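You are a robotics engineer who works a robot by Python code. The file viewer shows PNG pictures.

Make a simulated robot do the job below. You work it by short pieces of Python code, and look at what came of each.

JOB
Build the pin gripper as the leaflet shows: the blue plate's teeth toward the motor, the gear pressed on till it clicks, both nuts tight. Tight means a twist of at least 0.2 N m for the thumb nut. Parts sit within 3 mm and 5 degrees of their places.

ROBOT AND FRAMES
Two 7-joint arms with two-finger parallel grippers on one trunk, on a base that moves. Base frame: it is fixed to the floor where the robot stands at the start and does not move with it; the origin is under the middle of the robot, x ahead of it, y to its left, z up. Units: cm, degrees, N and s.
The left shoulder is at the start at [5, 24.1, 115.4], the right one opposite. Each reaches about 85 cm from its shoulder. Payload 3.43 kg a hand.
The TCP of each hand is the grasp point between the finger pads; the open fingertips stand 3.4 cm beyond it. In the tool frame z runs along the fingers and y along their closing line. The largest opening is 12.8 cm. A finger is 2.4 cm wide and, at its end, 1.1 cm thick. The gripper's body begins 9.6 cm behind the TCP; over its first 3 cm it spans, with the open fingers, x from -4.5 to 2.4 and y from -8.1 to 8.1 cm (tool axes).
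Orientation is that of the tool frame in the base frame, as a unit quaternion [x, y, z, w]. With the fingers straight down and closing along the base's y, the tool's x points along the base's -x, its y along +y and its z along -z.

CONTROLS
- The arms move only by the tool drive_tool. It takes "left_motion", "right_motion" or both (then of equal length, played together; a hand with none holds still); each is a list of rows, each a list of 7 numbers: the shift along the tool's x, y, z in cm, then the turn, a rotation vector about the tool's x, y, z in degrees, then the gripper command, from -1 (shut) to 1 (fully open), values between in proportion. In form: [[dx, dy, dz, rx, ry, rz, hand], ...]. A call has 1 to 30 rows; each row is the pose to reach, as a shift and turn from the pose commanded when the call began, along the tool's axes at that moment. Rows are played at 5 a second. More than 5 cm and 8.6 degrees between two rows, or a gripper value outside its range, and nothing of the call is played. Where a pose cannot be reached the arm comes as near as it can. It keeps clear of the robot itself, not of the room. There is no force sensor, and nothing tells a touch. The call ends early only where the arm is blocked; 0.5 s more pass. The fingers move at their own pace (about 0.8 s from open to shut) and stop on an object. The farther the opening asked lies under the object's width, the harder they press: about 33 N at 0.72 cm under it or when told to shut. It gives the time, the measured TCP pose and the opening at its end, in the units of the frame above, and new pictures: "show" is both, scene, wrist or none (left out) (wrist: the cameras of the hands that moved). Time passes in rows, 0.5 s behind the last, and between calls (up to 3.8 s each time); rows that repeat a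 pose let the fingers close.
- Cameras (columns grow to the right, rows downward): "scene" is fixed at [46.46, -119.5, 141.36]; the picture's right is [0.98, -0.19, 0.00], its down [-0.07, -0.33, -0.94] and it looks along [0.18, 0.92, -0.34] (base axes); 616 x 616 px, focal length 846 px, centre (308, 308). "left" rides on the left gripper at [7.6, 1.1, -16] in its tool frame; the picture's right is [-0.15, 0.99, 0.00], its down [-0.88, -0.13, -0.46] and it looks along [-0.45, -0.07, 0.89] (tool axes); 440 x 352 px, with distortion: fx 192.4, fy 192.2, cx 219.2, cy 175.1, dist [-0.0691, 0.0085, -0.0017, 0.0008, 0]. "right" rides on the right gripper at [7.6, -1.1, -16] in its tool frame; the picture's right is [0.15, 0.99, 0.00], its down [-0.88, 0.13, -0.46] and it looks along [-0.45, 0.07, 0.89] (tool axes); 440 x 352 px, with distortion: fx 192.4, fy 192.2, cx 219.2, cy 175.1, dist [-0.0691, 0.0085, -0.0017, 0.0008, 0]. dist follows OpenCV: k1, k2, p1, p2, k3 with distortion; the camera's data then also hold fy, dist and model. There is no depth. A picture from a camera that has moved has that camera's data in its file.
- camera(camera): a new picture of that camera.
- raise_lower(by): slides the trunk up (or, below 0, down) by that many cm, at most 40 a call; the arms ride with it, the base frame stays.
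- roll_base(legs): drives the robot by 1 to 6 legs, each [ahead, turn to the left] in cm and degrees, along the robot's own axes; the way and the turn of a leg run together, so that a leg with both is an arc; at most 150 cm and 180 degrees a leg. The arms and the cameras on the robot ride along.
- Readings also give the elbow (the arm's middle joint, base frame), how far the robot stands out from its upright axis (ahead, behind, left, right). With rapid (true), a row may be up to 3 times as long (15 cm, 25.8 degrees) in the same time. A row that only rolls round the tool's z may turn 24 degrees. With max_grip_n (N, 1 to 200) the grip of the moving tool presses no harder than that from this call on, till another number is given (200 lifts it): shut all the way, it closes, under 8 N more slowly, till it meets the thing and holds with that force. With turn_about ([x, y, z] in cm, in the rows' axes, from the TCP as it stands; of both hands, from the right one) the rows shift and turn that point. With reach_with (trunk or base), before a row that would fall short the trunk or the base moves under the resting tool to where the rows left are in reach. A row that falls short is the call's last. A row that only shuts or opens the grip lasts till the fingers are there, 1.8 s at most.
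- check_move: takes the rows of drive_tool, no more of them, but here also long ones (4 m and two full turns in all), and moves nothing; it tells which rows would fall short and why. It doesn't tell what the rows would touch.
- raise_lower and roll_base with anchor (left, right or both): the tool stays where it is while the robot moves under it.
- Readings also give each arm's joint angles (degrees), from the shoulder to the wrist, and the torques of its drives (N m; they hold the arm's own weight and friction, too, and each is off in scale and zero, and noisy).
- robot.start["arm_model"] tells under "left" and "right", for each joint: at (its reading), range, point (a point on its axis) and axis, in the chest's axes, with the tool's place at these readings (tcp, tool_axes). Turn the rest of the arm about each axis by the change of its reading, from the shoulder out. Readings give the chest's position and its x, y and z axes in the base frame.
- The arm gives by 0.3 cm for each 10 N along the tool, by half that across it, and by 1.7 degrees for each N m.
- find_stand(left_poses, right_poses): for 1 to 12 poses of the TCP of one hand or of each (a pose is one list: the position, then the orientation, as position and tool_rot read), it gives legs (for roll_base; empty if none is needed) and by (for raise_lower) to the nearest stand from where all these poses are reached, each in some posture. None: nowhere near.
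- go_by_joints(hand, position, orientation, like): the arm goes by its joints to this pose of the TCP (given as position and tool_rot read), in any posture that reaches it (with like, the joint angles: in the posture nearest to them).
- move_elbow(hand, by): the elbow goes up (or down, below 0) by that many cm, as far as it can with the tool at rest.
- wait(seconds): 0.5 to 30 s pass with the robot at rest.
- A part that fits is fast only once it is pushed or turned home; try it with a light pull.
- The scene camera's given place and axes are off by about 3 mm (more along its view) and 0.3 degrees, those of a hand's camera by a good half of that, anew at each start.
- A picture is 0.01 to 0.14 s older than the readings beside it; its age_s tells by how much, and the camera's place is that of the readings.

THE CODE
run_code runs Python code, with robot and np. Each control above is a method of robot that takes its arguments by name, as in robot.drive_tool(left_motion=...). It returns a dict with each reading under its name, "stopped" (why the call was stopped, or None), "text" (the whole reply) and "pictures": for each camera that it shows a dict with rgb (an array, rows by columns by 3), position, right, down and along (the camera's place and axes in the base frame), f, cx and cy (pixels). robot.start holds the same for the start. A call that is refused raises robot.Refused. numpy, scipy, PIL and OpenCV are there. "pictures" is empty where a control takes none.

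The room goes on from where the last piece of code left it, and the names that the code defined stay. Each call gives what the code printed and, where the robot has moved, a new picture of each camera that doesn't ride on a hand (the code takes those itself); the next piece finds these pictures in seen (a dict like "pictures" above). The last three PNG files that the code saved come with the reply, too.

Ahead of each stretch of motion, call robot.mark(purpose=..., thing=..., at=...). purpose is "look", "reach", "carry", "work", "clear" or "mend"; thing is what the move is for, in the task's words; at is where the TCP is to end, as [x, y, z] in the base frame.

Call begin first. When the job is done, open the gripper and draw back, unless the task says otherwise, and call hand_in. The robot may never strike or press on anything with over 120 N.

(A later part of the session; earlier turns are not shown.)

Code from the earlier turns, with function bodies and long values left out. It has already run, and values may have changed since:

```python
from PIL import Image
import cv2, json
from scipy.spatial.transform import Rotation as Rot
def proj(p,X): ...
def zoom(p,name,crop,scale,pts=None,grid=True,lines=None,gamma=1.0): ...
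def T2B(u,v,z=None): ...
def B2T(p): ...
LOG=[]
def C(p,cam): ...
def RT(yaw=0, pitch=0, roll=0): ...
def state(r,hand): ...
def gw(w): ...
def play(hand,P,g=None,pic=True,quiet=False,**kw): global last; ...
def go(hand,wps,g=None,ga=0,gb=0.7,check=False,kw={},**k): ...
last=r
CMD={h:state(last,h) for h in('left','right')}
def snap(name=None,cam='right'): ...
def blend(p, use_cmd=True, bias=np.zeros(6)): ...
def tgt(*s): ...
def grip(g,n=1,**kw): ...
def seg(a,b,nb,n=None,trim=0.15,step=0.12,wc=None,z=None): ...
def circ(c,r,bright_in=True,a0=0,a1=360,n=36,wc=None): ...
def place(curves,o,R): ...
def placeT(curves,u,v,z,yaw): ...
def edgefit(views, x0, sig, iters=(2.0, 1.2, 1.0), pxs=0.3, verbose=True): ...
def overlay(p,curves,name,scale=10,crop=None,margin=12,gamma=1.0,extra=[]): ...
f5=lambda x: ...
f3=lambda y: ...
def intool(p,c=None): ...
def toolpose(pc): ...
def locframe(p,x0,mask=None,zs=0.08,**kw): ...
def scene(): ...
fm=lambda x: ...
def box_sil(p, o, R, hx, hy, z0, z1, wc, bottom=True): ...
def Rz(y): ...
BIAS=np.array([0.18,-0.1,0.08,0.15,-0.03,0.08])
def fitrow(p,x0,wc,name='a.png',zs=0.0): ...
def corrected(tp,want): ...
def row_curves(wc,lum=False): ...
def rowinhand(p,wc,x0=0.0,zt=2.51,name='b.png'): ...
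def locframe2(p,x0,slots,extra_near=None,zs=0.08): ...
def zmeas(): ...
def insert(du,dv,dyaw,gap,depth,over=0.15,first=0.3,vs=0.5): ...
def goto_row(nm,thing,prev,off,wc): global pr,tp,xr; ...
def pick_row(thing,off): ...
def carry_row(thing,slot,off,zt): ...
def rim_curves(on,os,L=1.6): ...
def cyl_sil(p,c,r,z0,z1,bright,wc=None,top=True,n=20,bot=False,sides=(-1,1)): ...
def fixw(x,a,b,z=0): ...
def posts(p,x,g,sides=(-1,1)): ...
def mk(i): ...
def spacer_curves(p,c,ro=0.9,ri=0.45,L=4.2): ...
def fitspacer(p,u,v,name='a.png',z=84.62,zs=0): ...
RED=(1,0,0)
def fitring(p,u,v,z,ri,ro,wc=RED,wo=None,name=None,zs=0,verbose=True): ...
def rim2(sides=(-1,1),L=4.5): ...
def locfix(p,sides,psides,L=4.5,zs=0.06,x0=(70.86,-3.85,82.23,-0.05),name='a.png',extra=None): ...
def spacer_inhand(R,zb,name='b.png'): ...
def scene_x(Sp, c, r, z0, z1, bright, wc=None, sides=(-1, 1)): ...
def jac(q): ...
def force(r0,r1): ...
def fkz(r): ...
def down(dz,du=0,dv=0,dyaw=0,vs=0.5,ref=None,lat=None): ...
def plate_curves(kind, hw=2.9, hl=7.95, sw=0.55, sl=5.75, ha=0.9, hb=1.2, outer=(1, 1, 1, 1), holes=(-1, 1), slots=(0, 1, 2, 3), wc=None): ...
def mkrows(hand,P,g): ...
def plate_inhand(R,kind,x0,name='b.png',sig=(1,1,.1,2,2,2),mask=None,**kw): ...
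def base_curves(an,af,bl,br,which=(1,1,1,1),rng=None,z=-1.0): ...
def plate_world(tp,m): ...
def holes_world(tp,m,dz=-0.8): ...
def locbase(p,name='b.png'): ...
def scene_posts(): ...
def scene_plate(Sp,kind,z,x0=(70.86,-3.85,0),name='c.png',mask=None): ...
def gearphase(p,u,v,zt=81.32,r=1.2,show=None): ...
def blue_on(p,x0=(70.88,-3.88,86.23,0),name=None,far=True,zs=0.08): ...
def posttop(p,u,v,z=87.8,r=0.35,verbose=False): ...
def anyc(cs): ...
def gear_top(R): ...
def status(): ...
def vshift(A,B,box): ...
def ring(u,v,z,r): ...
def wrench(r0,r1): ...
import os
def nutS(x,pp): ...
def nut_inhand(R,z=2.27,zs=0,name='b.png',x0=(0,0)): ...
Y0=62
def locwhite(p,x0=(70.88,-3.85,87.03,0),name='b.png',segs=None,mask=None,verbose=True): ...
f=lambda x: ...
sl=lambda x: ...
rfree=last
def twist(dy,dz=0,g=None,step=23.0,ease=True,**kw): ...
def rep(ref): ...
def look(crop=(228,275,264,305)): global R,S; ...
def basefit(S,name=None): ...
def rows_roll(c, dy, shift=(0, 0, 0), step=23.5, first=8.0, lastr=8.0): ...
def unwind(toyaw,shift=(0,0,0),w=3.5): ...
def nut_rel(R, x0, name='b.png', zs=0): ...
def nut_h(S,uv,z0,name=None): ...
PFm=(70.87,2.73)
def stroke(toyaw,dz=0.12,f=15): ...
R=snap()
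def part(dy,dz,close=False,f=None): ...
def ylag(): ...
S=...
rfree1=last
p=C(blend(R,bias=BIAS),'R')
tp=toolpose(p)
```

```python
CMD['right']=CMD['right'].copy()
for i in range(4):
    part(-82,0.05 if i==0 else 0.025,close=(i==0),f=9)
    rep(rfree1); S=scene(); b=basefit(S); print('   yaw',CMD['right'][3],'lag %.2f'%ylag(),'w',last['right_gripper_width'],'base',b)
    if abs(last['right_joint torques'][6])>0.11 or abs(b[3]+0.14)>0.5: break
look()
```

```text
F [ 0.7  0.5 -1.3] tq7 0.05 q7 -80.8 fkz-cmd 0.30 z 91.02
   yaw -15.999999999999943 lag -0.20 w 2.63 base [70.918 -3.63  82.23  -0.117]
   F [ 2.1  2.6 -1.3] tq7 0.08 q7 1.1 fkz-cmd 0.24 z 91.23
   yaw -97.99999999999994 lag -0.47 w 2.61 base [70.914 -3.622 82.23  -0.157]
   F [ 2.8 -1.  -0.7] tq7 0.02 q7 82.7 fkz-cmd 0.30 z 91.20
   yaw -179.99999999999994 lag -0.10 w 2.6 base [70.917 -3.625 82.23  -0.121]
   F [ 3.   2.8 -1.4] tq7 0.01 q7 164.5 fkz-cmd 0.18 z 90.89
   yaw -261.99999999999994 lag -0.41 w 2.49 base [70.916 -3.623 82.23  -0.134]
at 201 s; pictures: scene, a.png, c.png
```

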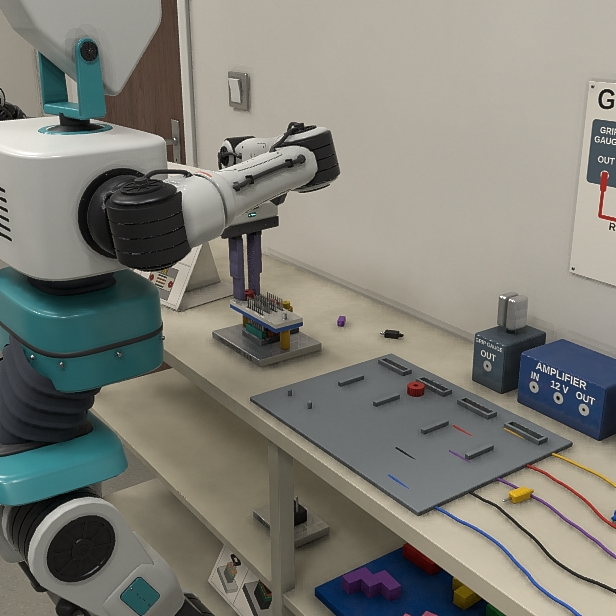

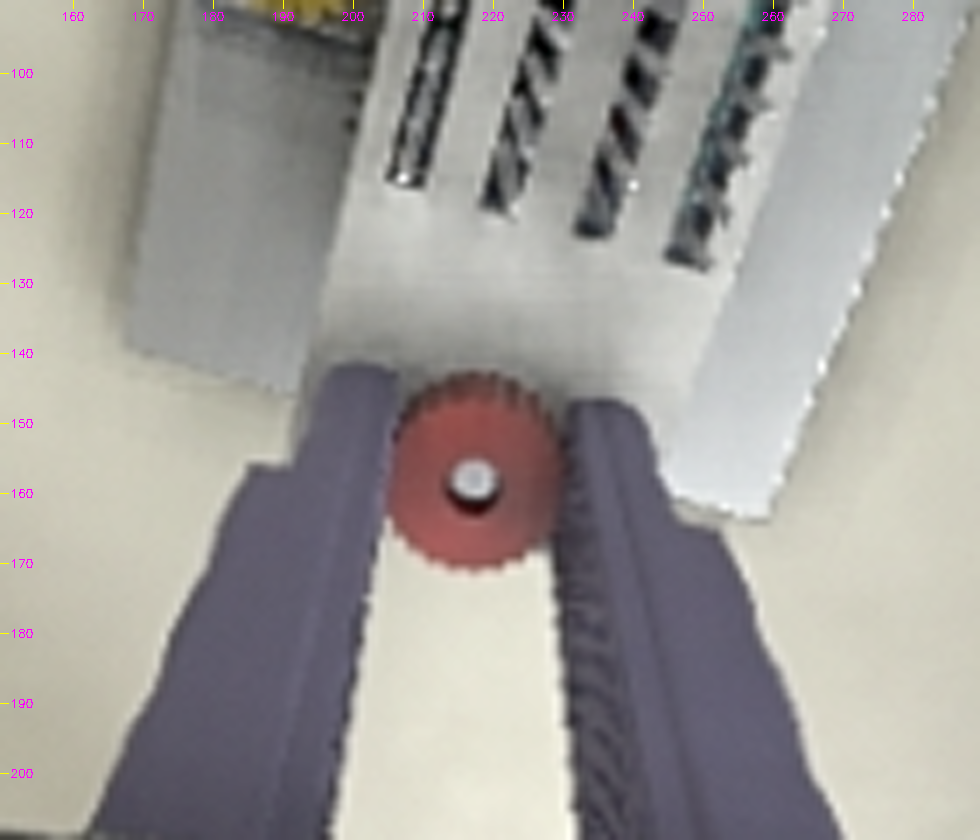

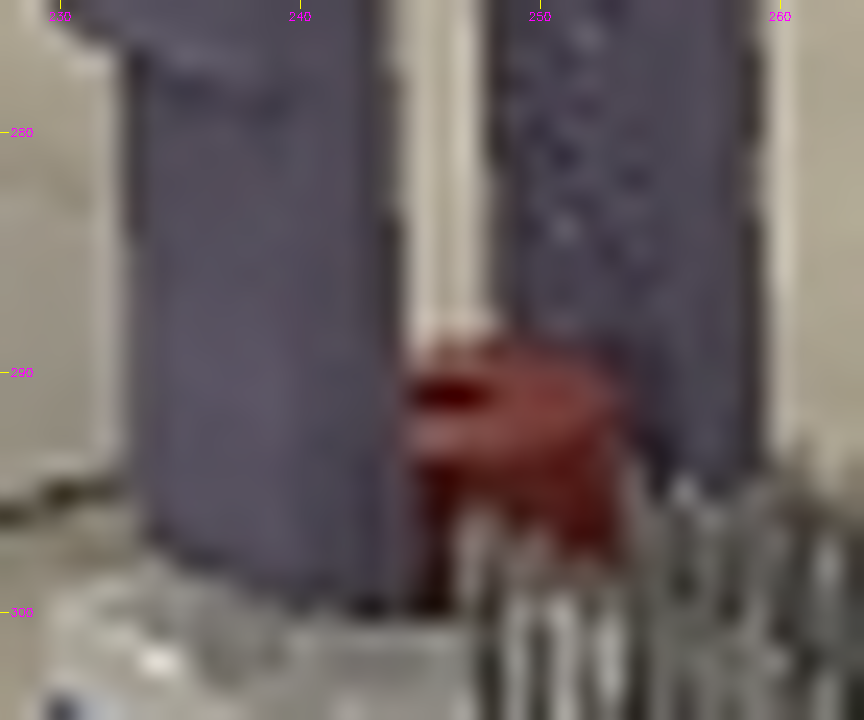

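```python
names=sorted(n for n in os.listdir('pics') if n.endswith('right.png'))[-14:]; print(names)
from scipy.ndimage import map_coordinates
def knurl(rgb,z=2.45,Ns=range(20,41),show=None):
    Rr=dict(rgb=rgb); t=intool(Rr)
    def f(x):
        cs=[circ((0,0,0),x[3],False,a0=20,a1=-160+360,wc=RED,n=0+8)][:0]+[circ((0,0,0),1.37,False,a0=-50,a1=50,wc=(0,1,0),n=30)]+[circ((0,0,1.4*-1),1.37,False,a0=130,a1=230,wc=(0,1,0),n=30)]
        return t,place(cs,np.array(x[:3]),Rot.from_quat([0,1,0,0]))
    x=edgefit([(f,None)],[0,0,z,0.4],[.5,.5,0,0],iters=(2,1.2,1),verbose=False)
    a=np.radians(np.arange(-50,50.1,1.0)); G=rgb[...,1].astype(float); prof=[]
    for r in np.arange(1.25,1.51,0.04):
        P=np.array(x[:3])+Rot.from_quat([0,1,0,0]).apply(np.c_[r*np.cos(a),r*np.sin(a),0*a]); uv=proj(t,P)
        prof.append(map_coordinates(G,[uv[:,1],uv[:,0]],order=3))
    s=np.mean(prof,0); s=s-np.polyval(np.polyfit(a,s,4),a); w=np.hanning(len(a))
    c={N:(s*w*np.exp(-1j*N*a)).sum()/w.sum()*2 for N in Ns}
    return x,c
ims=[]
for n in names:
    rgb=np.array(Image.open('pics/'+n).convert('RGB')); x,c=knurl(rgb)
    N=max(c,key=lambda k:abs(c[k])); print(n,x[:2].round(2),'N',N,'amp %.1f'%abs(c[N]),'phase30 %.0f'%np.degrees(np.angle(c[30])),'phase32 %.0f'%np.degrees(np.angle(c[32])))
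    ims.append(cv2.resize(rgb[136:176,198:238],None,fx=6,fy=6,interpolation=cv2.INTER_CUBIC))
ims=ims[-12:]
Image.fromarray(np.vstack([np.hstack(ims[i:i+4]) for i in(0,4,8)])).save('a.png')
```

```text
['292_right.png', '298_right.png', '303_right.png', '308_right.png', '312_right.png', '316_right.png', '320_right.png', '324_right.png', '328_right.png', '332_right.png', '336_right.png', '345_right.png', '349_right.png', '360_right.png']
292_right.png [ 0.05 -0.03] N 25 amp 0.8 phase30 135 phase32 149
298_right.png [0.26 0.07] N 24 amp 1.5 phase30 140 phase32 145
303_right.png [-0.05  0.01] N 25 amp 1.4 phase30 119 phase32 125
308_right.png [-0.05  0.01] N 24 amp 12.6 phase30 112 phase32 33
312_right.png [-0.05  0.01] N 24 amp 12.1 phase30 128 phase32 29
316_right.png [-0.04  0.01] N 24 amp 13.2 phase30 127 phase32 48
320_right.png [-0.05  0.01] N 24 amp 7.9 phase30 141 phase32 93
324_right.png [-0.04  0.01] N 24 amp 12.6 phase30 130 phase32 35
328_right.png [0.03 0.  ] N 24 amp 13.3 phase30 -14 phase32 -135
332_right.png [ 0.03 -0.  ] N 24 amp 13.9 phase30 40 phase32 32
336_right.png [0.02 0.06] N 25 amp 10.2 phase30 13 phase32 136
345_right.png [ 0.02 -0.01] N 24 amp 12.1 phase30 -56 phase32 178
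349_right.png [0.05 0.04] N 24 amp 12.3 phase30 -155 phase32 131
360_right.png [-0.15  0.01] N 24 amp 13.1 phase30 52 phase32 104
at 201 s; pictures: a.png
```

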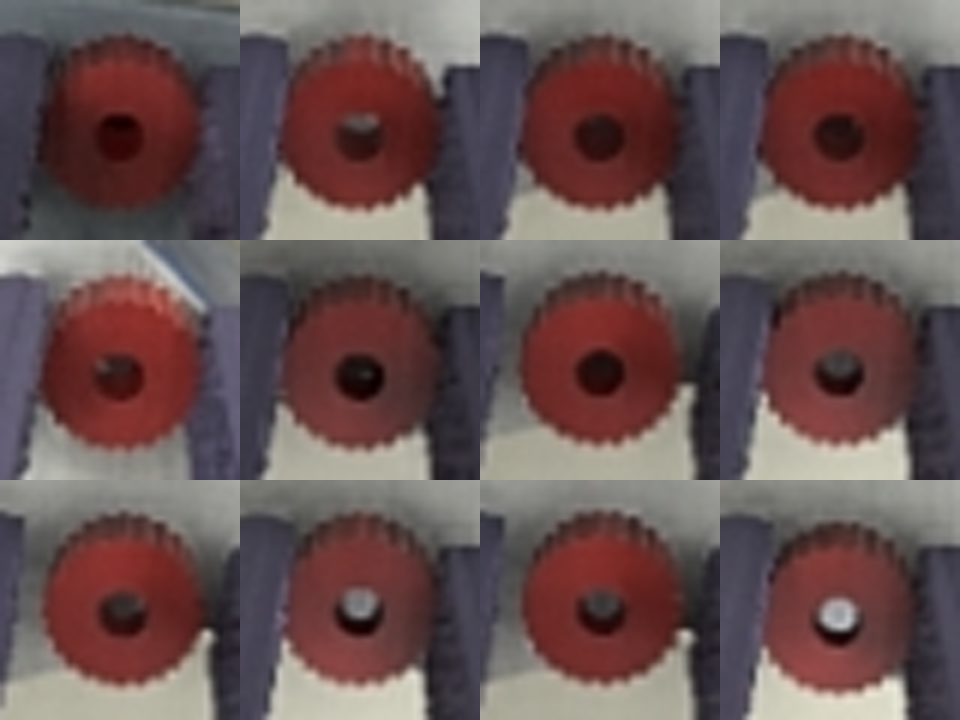

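```python
def kph(rgb):
    x,c=knurl(rgb,Ns=[24]); return (-np.degrees(np.angle(c[24]))/24)%15,abs(c[24]),x[:2]
for n in names[3:]:
    rgb=np.array(Image.open('pics/'+n).convert('RGB')); ph,amp,x=kph(rgb); print(n,'phase %.1f amp %.1f'%(ph,amp),x.round(2))
for h,c,r in LOG[-14:]: print(c.round(2),r['right_gripper_width'],r['right_joint torques'][6],r['right_joint angles'][6], r['time'] if 'time' in r else '')
print(last['text'])
```

```text
308_right.png phase 8.3 amp 12.6 [-0.05  0.01]
312_right.png phase 8.2 amp 12.1 [-0.05  0.01]
316_right.png phase 8.4 amp 13.2 [-0.04  0.01]
320_right.png phase 7.9 amp 7.9 [-0.05  0.01]
324_right.png phase 8.2 amp 12.6 [-0.04  0.01]
328_right.png phase 13.8 amp 13.3 [0.03 0.  ]
332_right.png phase 12.4 amp 13.9 [ 0.03 -0.  ]
336_right.png phase 14.6 amp 10.1 [0.02 0.06]
345_right.png phase 2.0 amp 12.1 [ 0.02 -0.01]
349_right.png phase 3.7 amp 12.3 [0.05 0.04]
360_right.png phase 0.9 amp 13.1 [-0.15  0.01]
[70.73  2.93 90.87 62.    0.    0.  ] 2.6 -0.02 -159.2 166.8
[ 70.73   2.93  90.87 -53.     0.     0.  ] 2.6 0.01 -44.7 168.4
[  70.73    2.93   90.87 -259.      0.      0.  ] 2.6 -0.06 160.6 170.7
[70.71  2.88 91.17 66.    0.    0.  ] 3.5 -0.06 -163.7 174.9
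[  70.71    2.88   91.05 -262.      0.      0.  ] 2.55 -0.04 164.1 179.4
[70.71  2.88 91.08 66.    0.    0.  ] 3.46 -0.01 -163.4 183.6
[ 70.71   2.88  91.02 -43.3    0.     0.  ] 2.48 -0.01 -53.9 186.5
[  70.71    2.88   90.99 -152.6     0.      0.  ] 2.48 0.09 55.0 188.0
[  70.71    2.88   90.96 -261.9     0.      0.  ] 2.48 -0.01 164.2 189.5
[70.71  2.88 90.96 66.    0.    0.  ] 3.49 0.05 -163.3 193.7
[ 70.71   2.88  90.91 -16.     0.     0.  ] 2.63 0.05 -80.8 196.4
[ 70.71   2.88  90.88 -98.     0.     0.  ] 2.61 0.08 1.1 197.9
[  70.71    2.88   90.86 -180.      0.      0.  ] 2.6 0.02 82.7 199.2
[  70.71    2.88   90.83 -262.      0.      0.  ] 2.49 0.01 164.5 200.6
time: 200.6
left_position: [29.56, 59.68, 106.06]
left_tool_rot: [-0.334, 0.875, 0.125, 0.327]
left_gripper_width: 0.01
left_joint angles: [114.4, 136.3, -76.4, 135.8, -90.0, 84.0, -167.5]
left_joint torques: [-2.79, -3.68, 4.63, -0.72, -0.2, -0.52, -0.07]
left_elbow: [-3.1, 36.57, 106.78]
right_position: [63.57, 31.23, 90.89]
right_tool_rot: [0.873, -0.488, 0.003, 0.001]
right_gripper_width: 2.49
right_joint angles: [97.4, -9.8, -100.5, 70.6, -79.3, 81.9, 164.5]
right_joint torques: [14.02, 1.13, 6.36, -2.0, -0.41, -0.74, 0.01]
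right_elbow: [69.92, 2.18, 118.41]
right joints allow a turn about the tool's z of: [10.0, -330.0]
trunk travel left (down, up): [-32.4, 7.7]
robot x, y, heading: [31.07, 1.47, 27.1]
stands out: [49.3, 28.0, 57.8, 30.0]
chest position: [30.98, 1.34, 115.17]
chest axes: [[0.8898, 0.4563, 0.0002], [-0.4563, 0.8898, 0.0002], [-0.0001, -0.0003, 1.0]]
at 201 s; pictures: none, as the robot has not moved
```

```python
unwind(66,shift=(-0.02,0,-0.05)); rfree1=last; rep(rfree)
look(); S_e=S
print(nut_h(S,PFm,88.45,'b.png'), kph(R['rgb']))
p=C(blend(R,bias=BIAS),'R'); tp=toolpose(p); print(tp)
# plate top in the same picture
Sc=C(S,'S')
def f(x):
    cs=[seg((-2.9,-7.8,0),(-2.9,7.8,0),(1,0,0),n=40,trim=.3),seg((-2.9,-8,0),(2.9,-8,0),(0,1,0),n=24,trim=.3),seg((-2.9,-7.8,-x[4]),(-2.9,7.8,-x[4]),(0,0,1),n=40,trim=.3),seg((-2.9,-8,-x[4]),(2.9,-8,-x[4]),(0,0,1),n=24,trim=.3)]
    return Sc,placeT(cs,*x[:4])
xp=edgefit([(f,None)],[70.84,-3.87,87.03,0,0.8],[0,0,.5,0,.3],iters=(1.5,1,1)); overlay(*f(xp),'a.png')
```

```text
t 204.9 stopped None | right [70.69  2.71 90.95 66.49  0.   -0.32] meas-cmd [-0.   -0.17  0.17  0.49  0.   -0.32] w 3.48
   q [91.4, -9.1, -93.1, 70.9, -87.9, 87.4, -163.3] tq [14.03, -0.35, 6.05, -0.45, -0.06, 0.04, 0.03] chest [30.98, 1.37, 115.17]
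   F [-0.2  0.1  1. ] tq7 0.03 q7 -163.3 fkz-cmd 0.10 z 90.95
[-0.006 88.446  0.419] (np.float64(2.7095698020801238), np.float64(12.68900652821455), array([-0.063, -0.   ]))
[70.842  2.768 90.877 66.349  0.007 -0.209]
edges used 114 of 128 rms px 0.21 
 x [70.84  -3.87  87.     0.     0.771] 
 sd [0.    0.    0.024 0.    0.029]
at 205 s; pictures: scene, c.png, b.png, a.png
```

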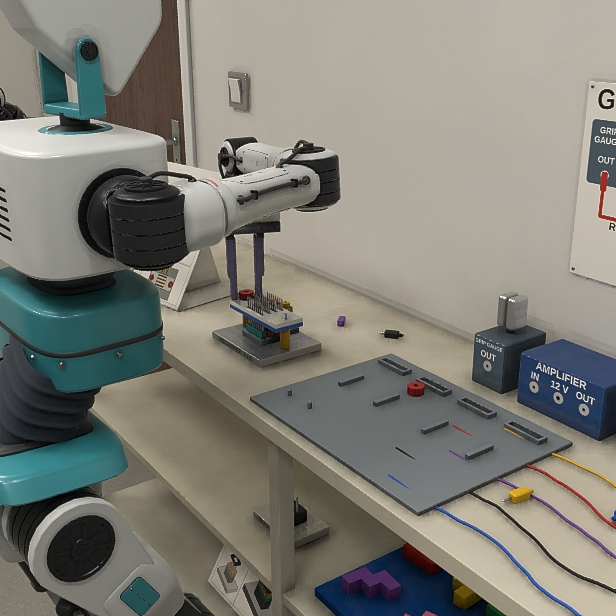

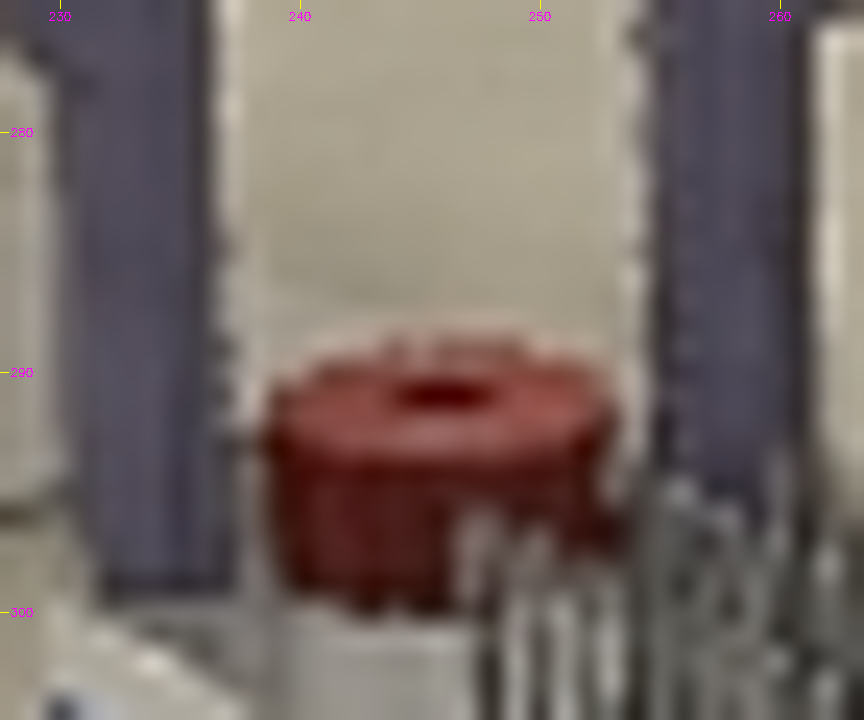

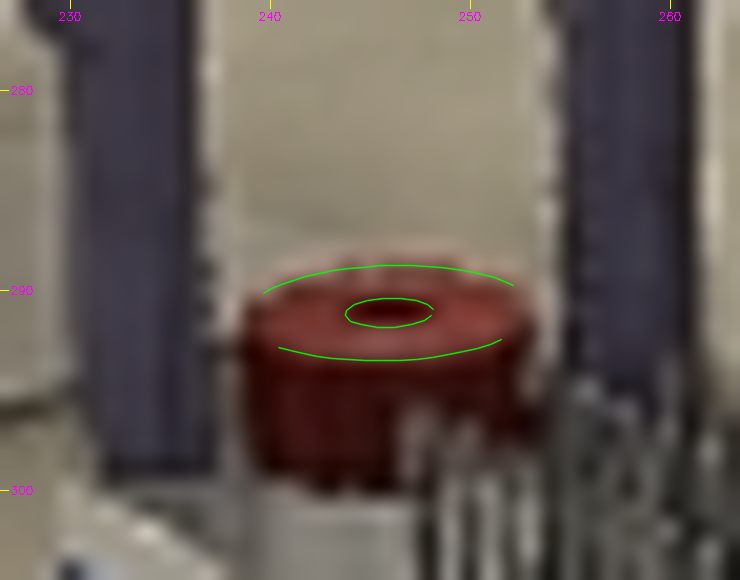

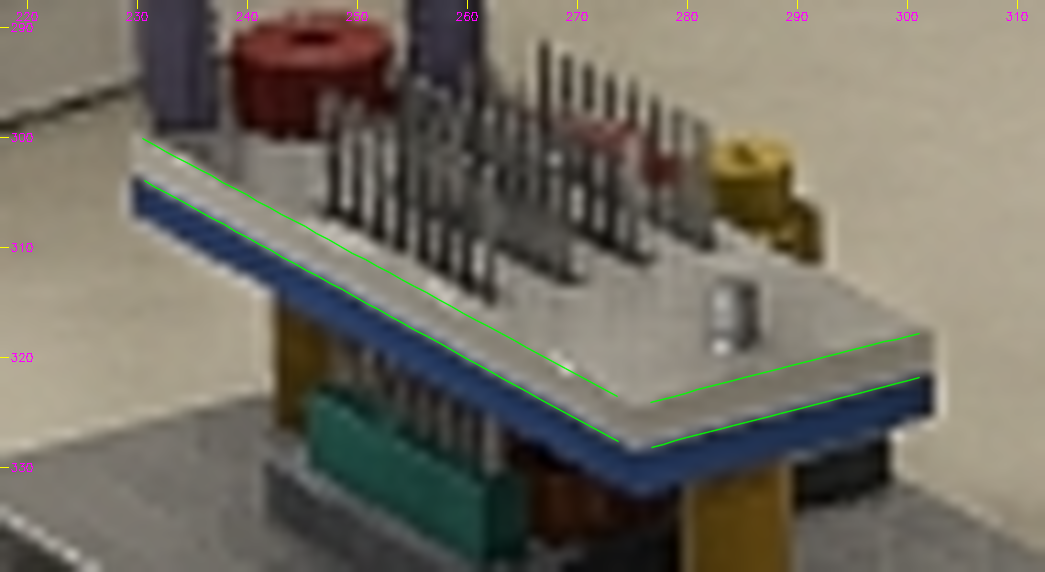

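```python
def step(dy,dz=0,close=False,f=None,n=None):
    c=CMD['right'].copy(); P=[c] if close else []
    if dz: P+=rows_roll(c,dy,(0,0,-dz),first=8,lastr=min(8,abs(dy)-8)) if abs(dy)>16.1 else [c+np.array([0,0,-dz,dy*s,0,0]) for s in(.5,1)]
    else:
        n=n or int(np.ceil(abs(dy)/20)); P+=[c+np.array([0,0,0,dy*(k+1)/n,0,0]) for k in range(n)]
    kw=dict(max_grip_n=f) if f else {}
    return play('right',P,[-1]*len(P),quiet=True,**kw)
def status(ref):
    global R,S
    R=snap(); S=scene(); b=basefit(S); ph,amp,x=kph(R['rgb']); tq=last['right_joint torques'][6]
    print('yaw %.1f lag %.2f q7 %.1f tq7 %.2f w %.2f'%(CMD['right'][3],ylag(),last['right_joint angles'][6],tq,last['right_gripper_width']),'F',force(ref,last).round(1),'knurl %.1f (amp %.0f)'%(ph,amp),x.round(2),'base',b[[0,1,3]].round(2))
    return tq,ph,b
ph0=None
for i in range(8):
    step(-37.5,0.05 if i==0 else 0,close=(i==0),f=14)
    tq,ph,b=status(rfree1)
    if abs(tq)>0.11 or abs(b[3]+0.14)>0.4 or (ph0 is not None and abs((ph-ph0+7.5)%15-7.5)>1.8): break
    ph0=ph
look()
```

```text
yaw 28.5 lag -0.19 q7 -125.5 tq7 0.05 w 2.62 F [-0.1  0.1 -2.2] knurl 3.4 (amp 8) [-0.04 -0.  ] base [70.92 -3.63 -0.15]
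yaw -9.0 lag -0.05 q7 -88.2 tq7 0.09 w 2.62 F [-0.1  0.4 -2.5] knurl 3.5 (amp 6) [-0.04  0.  ] base [70.91 -3.63 -0.15]
yaw -46.5 lag 0.01 q7 -50.7 tq7 0.00 w 2.62 F [ 1.5 -1.4 -0.1] knurl 4.1 (amp 5) [-0.04 -0.  ] base [70.92 -3.63 -0.12]
yaw -84.0 lag -0.10 q7 -13.4 tq7 0.15 w 2.45 F [ 2.2  2.7 -0.3] knurl 1.4 (amp 7) [ 0.08 -0.  ] base [70.91 -3.63 -0.16]
at 209 s; pictures: scene, a.png, c.png
```

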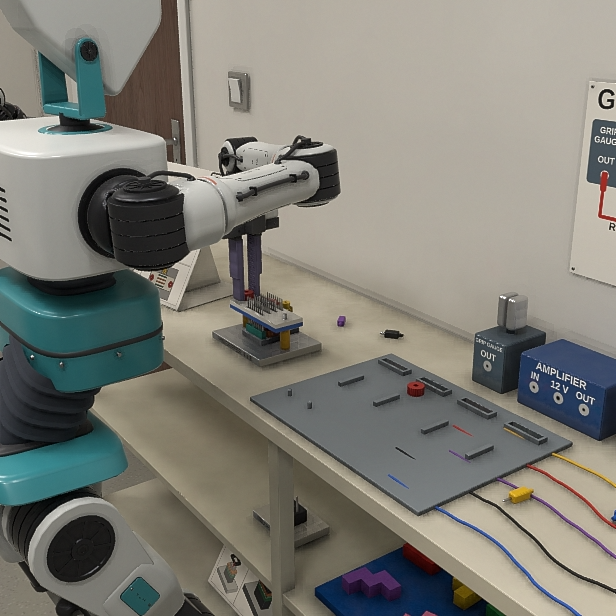

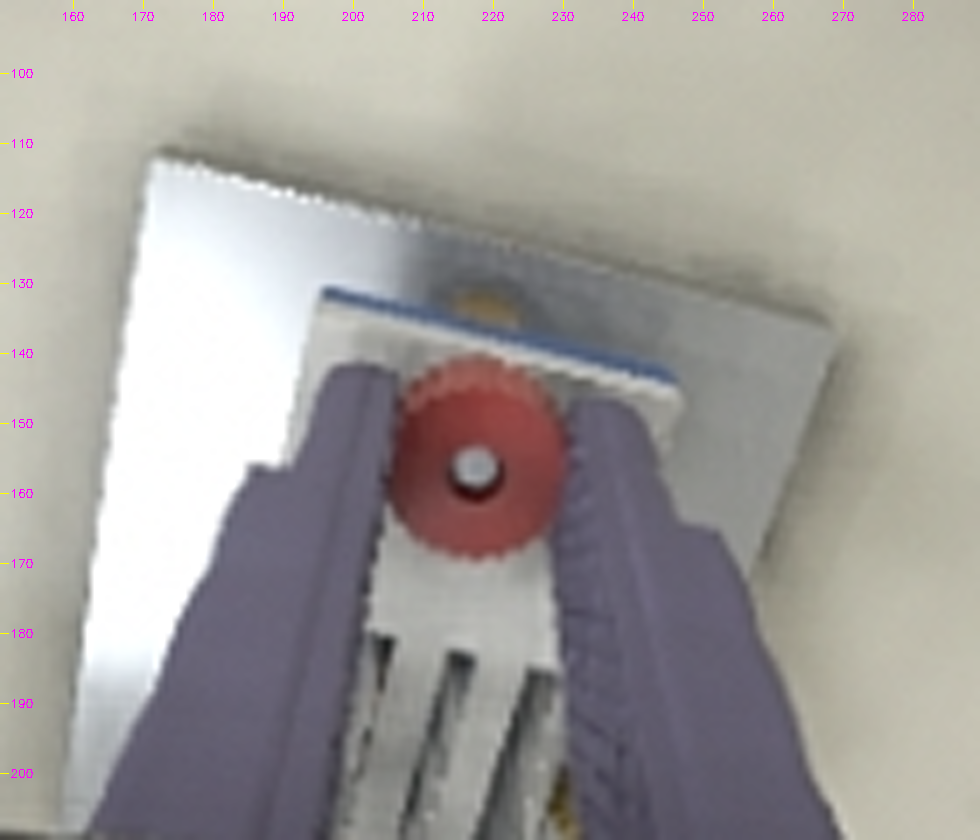

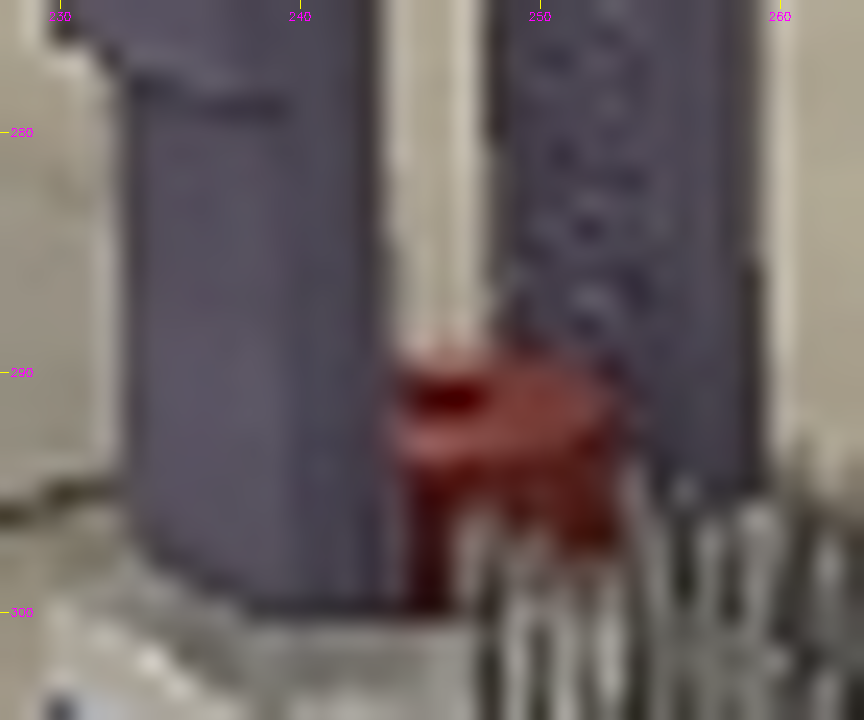

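```python
tq0=np.mean([r['right_joint torques'][6] for h,c,r in LOG[-60:-5] if h=='right']); print('zero',tq0,np.std([r['right_joint torques'][6] for h,c,r in LOG[-60:-5] if h=='right']))
rr=robot.camera(camera='right'); print([k for k in rr.keys()])
step(-8,close=True,f=28,n=2); status(rfree1);
```

```text
zero -0.013272727272727273 0.04310893370624303
['stopped', 'text', 'taken', 'pictures']
yaw -92.0 lag 0.27 q7 -5.6 tq7 0.15 w 2.45 F [2.  2.2 0.3] knurl 1.8 (amp 7) [ 0.08 -0.01] base [70.91 -3.63 -0.13]
at 210 s; pictures: scene
```

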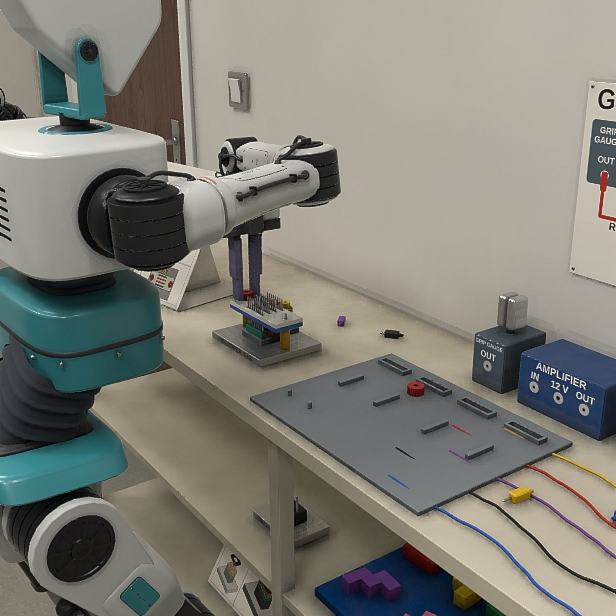

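```python
ph0=1.8
for i in range(4):
    step(-12,n=2); tq,ph,b=status(rfree1)
    if tq>0.33 or abs(b[3]+0.14)>0.4 or abs((ph-ph0+7.5)%15-7.5)>2.5: break
look()
```

```text
yaw -104.0 lag 0.71 q7 5.9 tq7 0.27 w 2.45 F [ 2.2  3.3 -0.6] knurl 2.2 (amp 7) [ 0.07 -0.02] base [70.91 -3.63 -0.15]
yaw -116.0 lag 1.19 q7 17.6 tq7 0.49 w 2.45 F [ 2.1  3.  -0.2] knurl 4.1 (amp 8) [ 0.07 -0.02] base [70.92 -3.63 -0.14]
at 212 s; pictures: scene, a.png, c.png
```

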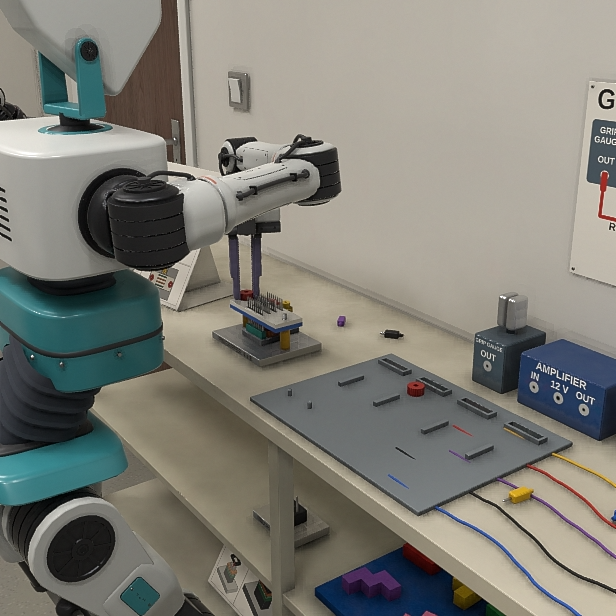

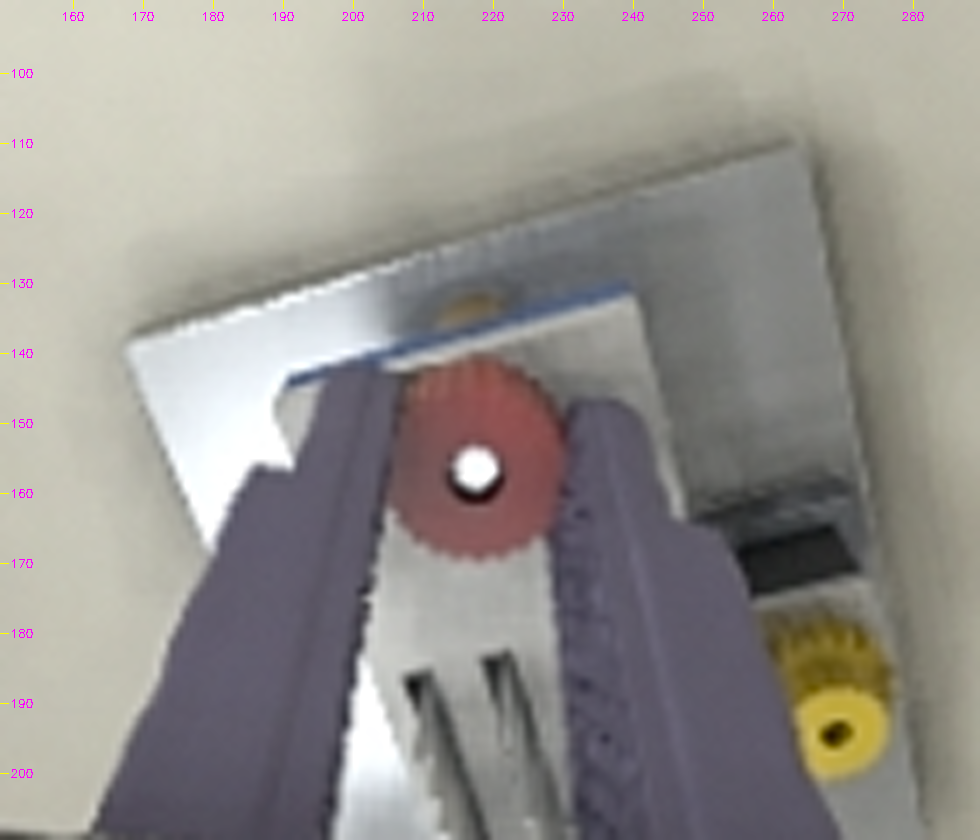

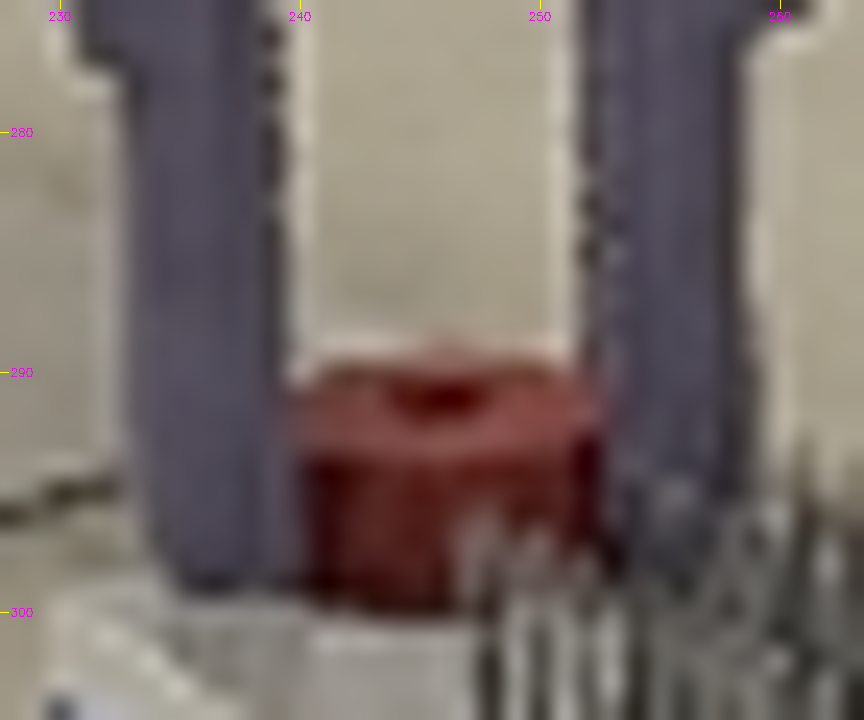

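```python
print(nut_h(S,PFm,88.4))
c=CMD['right'].copy()
robot.mark(purpose='clear',thing='thumb nut',at=list(T2B(c[0],c[1],94.6)))
play('right',[c],[gw(3.6)],max_grip_n=200)
N2=(78.59,-36.77)
wps=[[c[0],c[1],94.8,c[3]+6],[N2[0]-1,N2[1]+5,93,-8,0,0],tgt(N2[0],N2[1],87.3,0,0,0)]
P=go('right',wps,rad=[1.5,3],ws=8.2,check=True); print(P[:5].round(1))
robot.mark(purpose='reach',thing='thumb nut',at=list(T2B(N2[0],N2[1],84.4)))
go('right',wps,rad=[1.5,3],ws=8.2,g=gw(4.6),ga=0.35,gb=0.8)
R=snap(); p=C(blend(R,bias=BIAS),'R'); tp=toolpose(p); print(tp)
xn=fitring(p,N2[0],N2[1],82.02,0.42,1.4,name='b.png'); 
zoom(R,'a.png',(150,90,290,220),6)
S=scene(); zoom(S,'c.png',(215,275,310,350),11); print(nut_h(S,PFm,88.4),basefit(S))
```

```text
[-0.037 88.374  0.372]
t 212.5 stopped None | right [  70.92    2.71   90.92 -115.94    0.16   -0.  ] meas-cmd [ 0.23 -0.17  0.19  0.06  0.16 -0.  ] w 3.65
   q [93.2, -9.2, -95.4, 70.6, -85.0, 85.4, 18.4] tq [14.12, -0.2, 5.89, -0.36, -0.05, -0.12, 0.05] chest [30.99, 1.37, 115.17]
18 rows; every row is in reach
[[  70.7    2.9   91.9 -114.3    0.     0. ]
 [  70.7    2.7   94.2 -110.3    0.     0. ]
 [  71.2    0.3   94.7 -102.3    0.     0. ]
 [  71.8   -2.5   94.5  -94.3    0.     0. ]
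 [  72.3   -5.2   94.4  -86.3    0.     0. ]]
t 216.6 stopped None | right [ 78.6  -36.81  87.59  -0.23  -0.18  -0.27] meas-cmd [ 0.19 -0.14  0.37 -0.08 -0.21 -0.19] w 4.56
   q [87.1, 52.3, -94.0, 96.5, -92.7, 84.0, -132.2] tq [12.41, 0.67, 6.44, -0.1, 0.08, 0.07, -0.02] chest [31.01, 1.34, 115.44]
[ 78.593 -36.815  87.392  -0.156  -0.076  -0.144]
edges used 60 of 60 rms px 0.27 
 x [ 78.599 -36.849  82.02    0.39    1.377] 
 sd [0.015 0.017 0.    0.016 0.016]
[-0.043 88.395  0.389] [70.914 -3.581 82.23  -0.111]
at 217 s; pictures: scene, b.png, a.png, c.png
```

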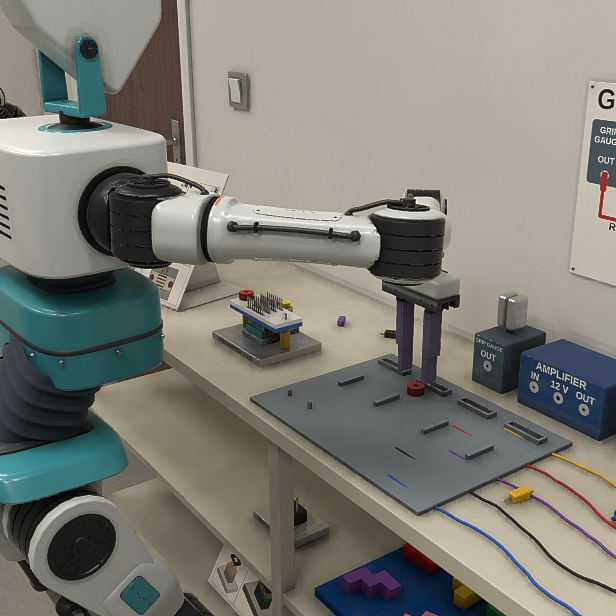

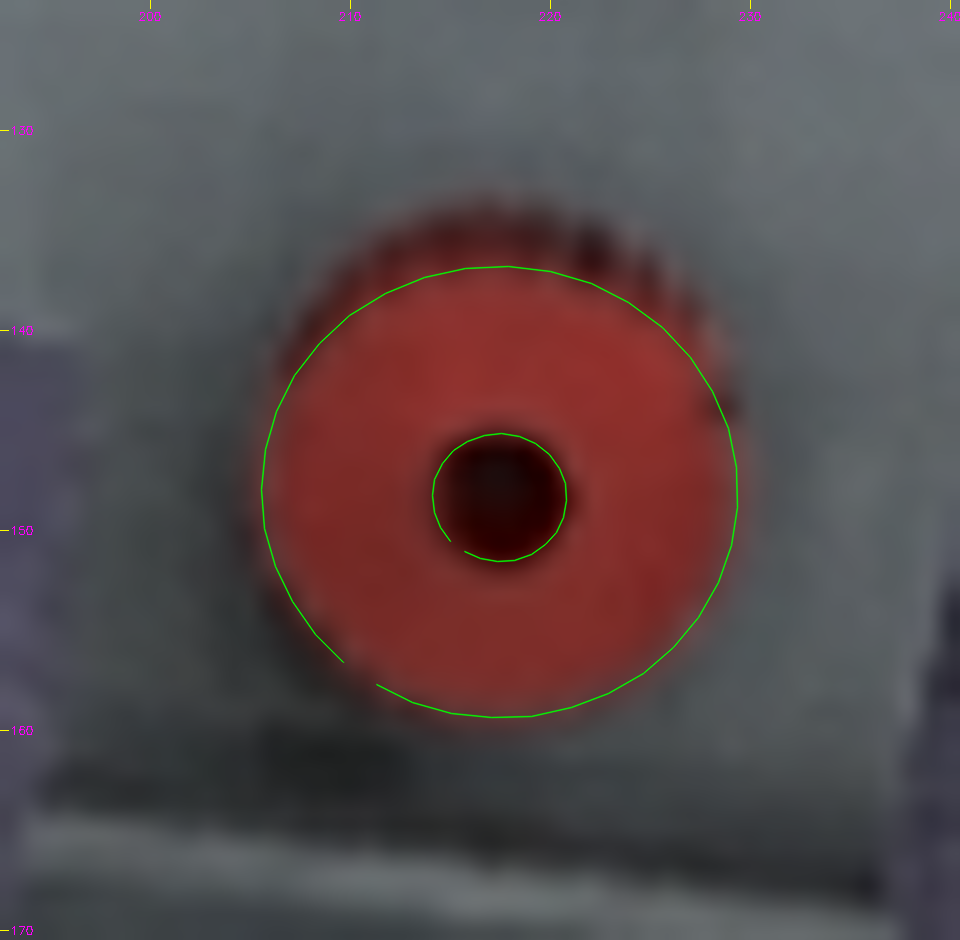

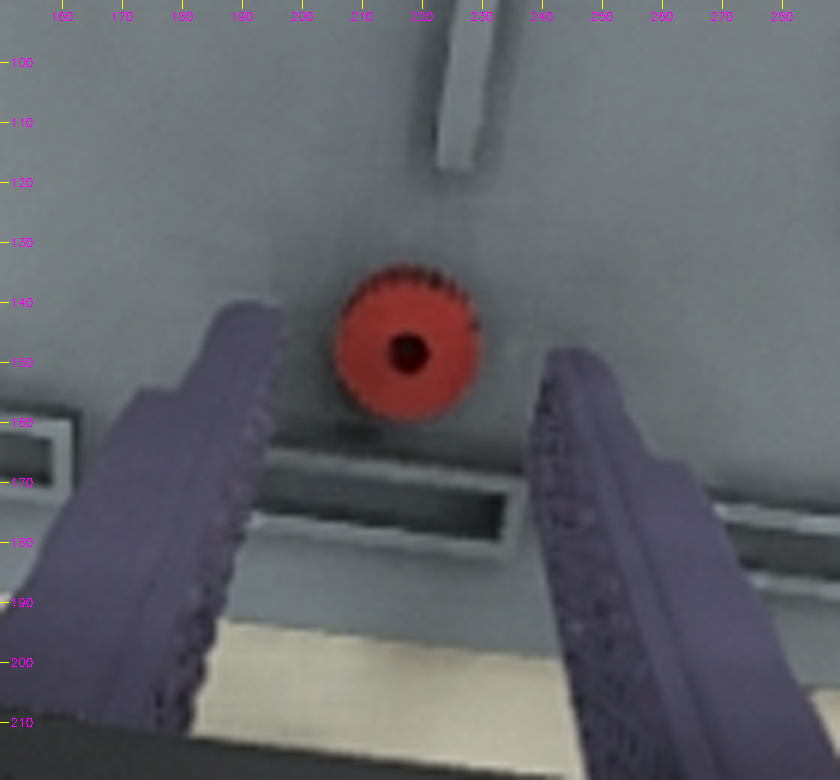

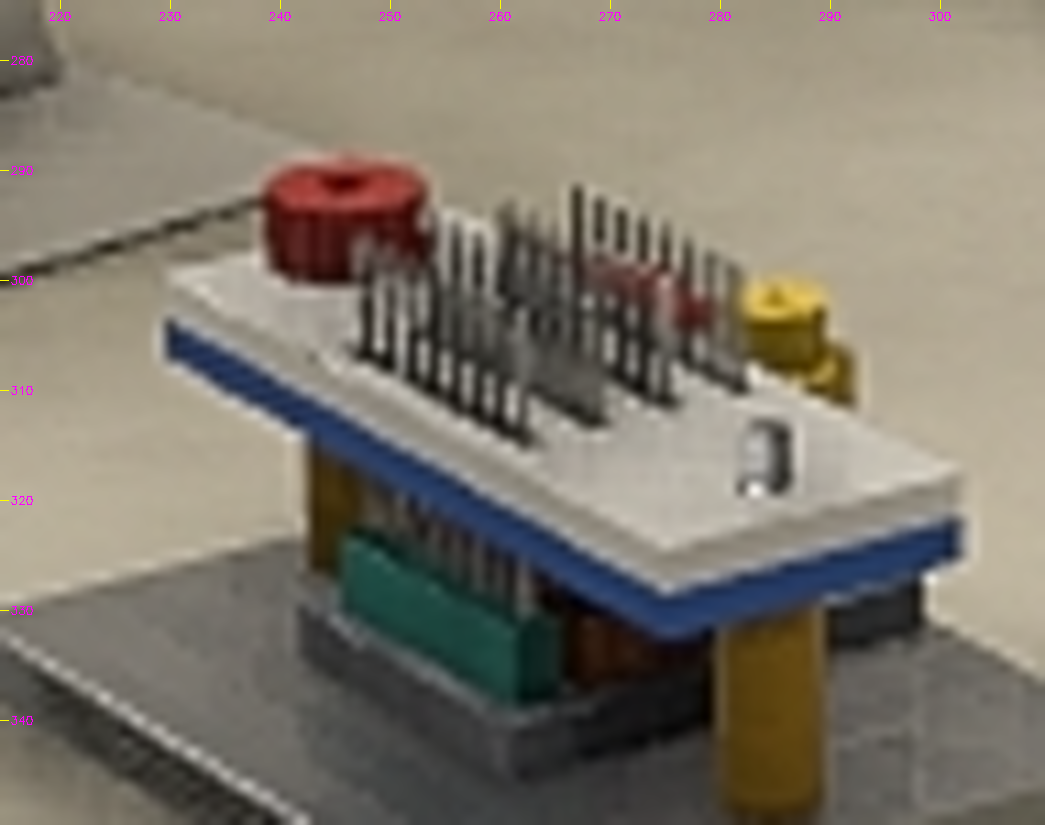

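```python
c=corrected(tp,[xn[0],xn[1],84.40,0,0,0]); print(c)
go('right',[c],g=gw(3.7),vs=1.3,ramp=1.5)
grip(-1)
R=snap(); p=C(blend(R,bias=BIAS),'R'); tp=toolpose(p); print(tp)
mn2=nut_inhand(R,z=tp[2]-82.02); print(kph(R['rgb']))
zoom(R,'a.png',(170,110,270,210),8)
c=CMD['right'].copy()
off=-(B2T(RT(Y0,0,0).apply([mn2[0],mn2[1],0])))[:2]; print(off)
hov=[70.72+off[0],-10.35+off[1],92.05,Y0,0,0]
wps=[[c[0],c[1],88.5],[c[0]-3,c[1]+11,94.0,25,0,0],[hov[0],hov[1],94.8,Y0,0,0],hov]
P=go('right',wps,rad=[3,5,2.0],check=True); print(P.round(1))
```

```text
[ 78.416 -36.704  84.228   0.006   0.106   0.064]
t 218.1 stopped None | right [ 78.56 -36.76  84.42  -0.1   -0.06  -0.25] meas-cmd [ 0.14 -0.06  0.19 -0.1  -0.17 -0.31] w 4.24
   q [85.3, 51.5, -96.8, 95.2, -94.0, 80.0, -132.5] tq [12.11, 0.09, 6.65, -0.26, -0.02, 0.08, 0.08] chest [31.01, 1.34, 115.41]
t 218.6 stopped None | right [ 78.56 -36.77  84.41  -0.21  -0.06  -0.25] meas-cmd [ 0.14 -0.07  0.18 -0.22 -0.17 -0.31] w 2.54
   q [85.3, 51.5, -96.8, 95.2, -94.0, 80.0, -132.4] tq [12.54, 0.37, 6.44, -0.04, -0.06, 0.08, -0.02] chest [31.01, 1.34, 115.41]
[ 78.629 -36.757  84.357  -0.049   0.041  -0.101]
edges used 52 of 52 rms px 0.16 
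 x [0.074 0.001 2.337 0.413 1.361] 
 sd [0.013 0.016 0.    0.014 0.014]
(np.float64(11.548808093972134), np.float64(1.464487490164708), array([0.008, 0.013]))
[0.036 0.065]
13 rows; every row is in reach
[[ 78.4 -36.7  85.4   0.    0.1   0.1]
 [ 78.3 -36.3  87.6   1.    0.1   0.1]
 [ 77.6 -33.8  89.9   6.5   0.1   0. ]
 [ 76.8 -30.9  91.4  13.3   0.1   0. ]
 [ 76.  -27.9  92.8  20.    0.    0. ]
 [ 75.2 -25.   93.7  26.8   0.    0. ]
 [ 74.3 -22.1  94.2  33.6   0.    0. ]
 [ 73.5 -19.3  94.3  40.3   0.    0. ]
 [ 72.6 -16.5  94.5  47.1   0.    0. ]
 [ 71.8 -13.7  94.6  53.9   0.    0. ]
 [ 71.1 -11.3  94.6  59.7   0.    0. ]
 [ 70.8 -10.3  93.   62.    0.    0. ]
 [ 70.8 -10.3  92.   62.    0.    0. ]]
at 219 s; pictures: scene, b.png, a.png
```

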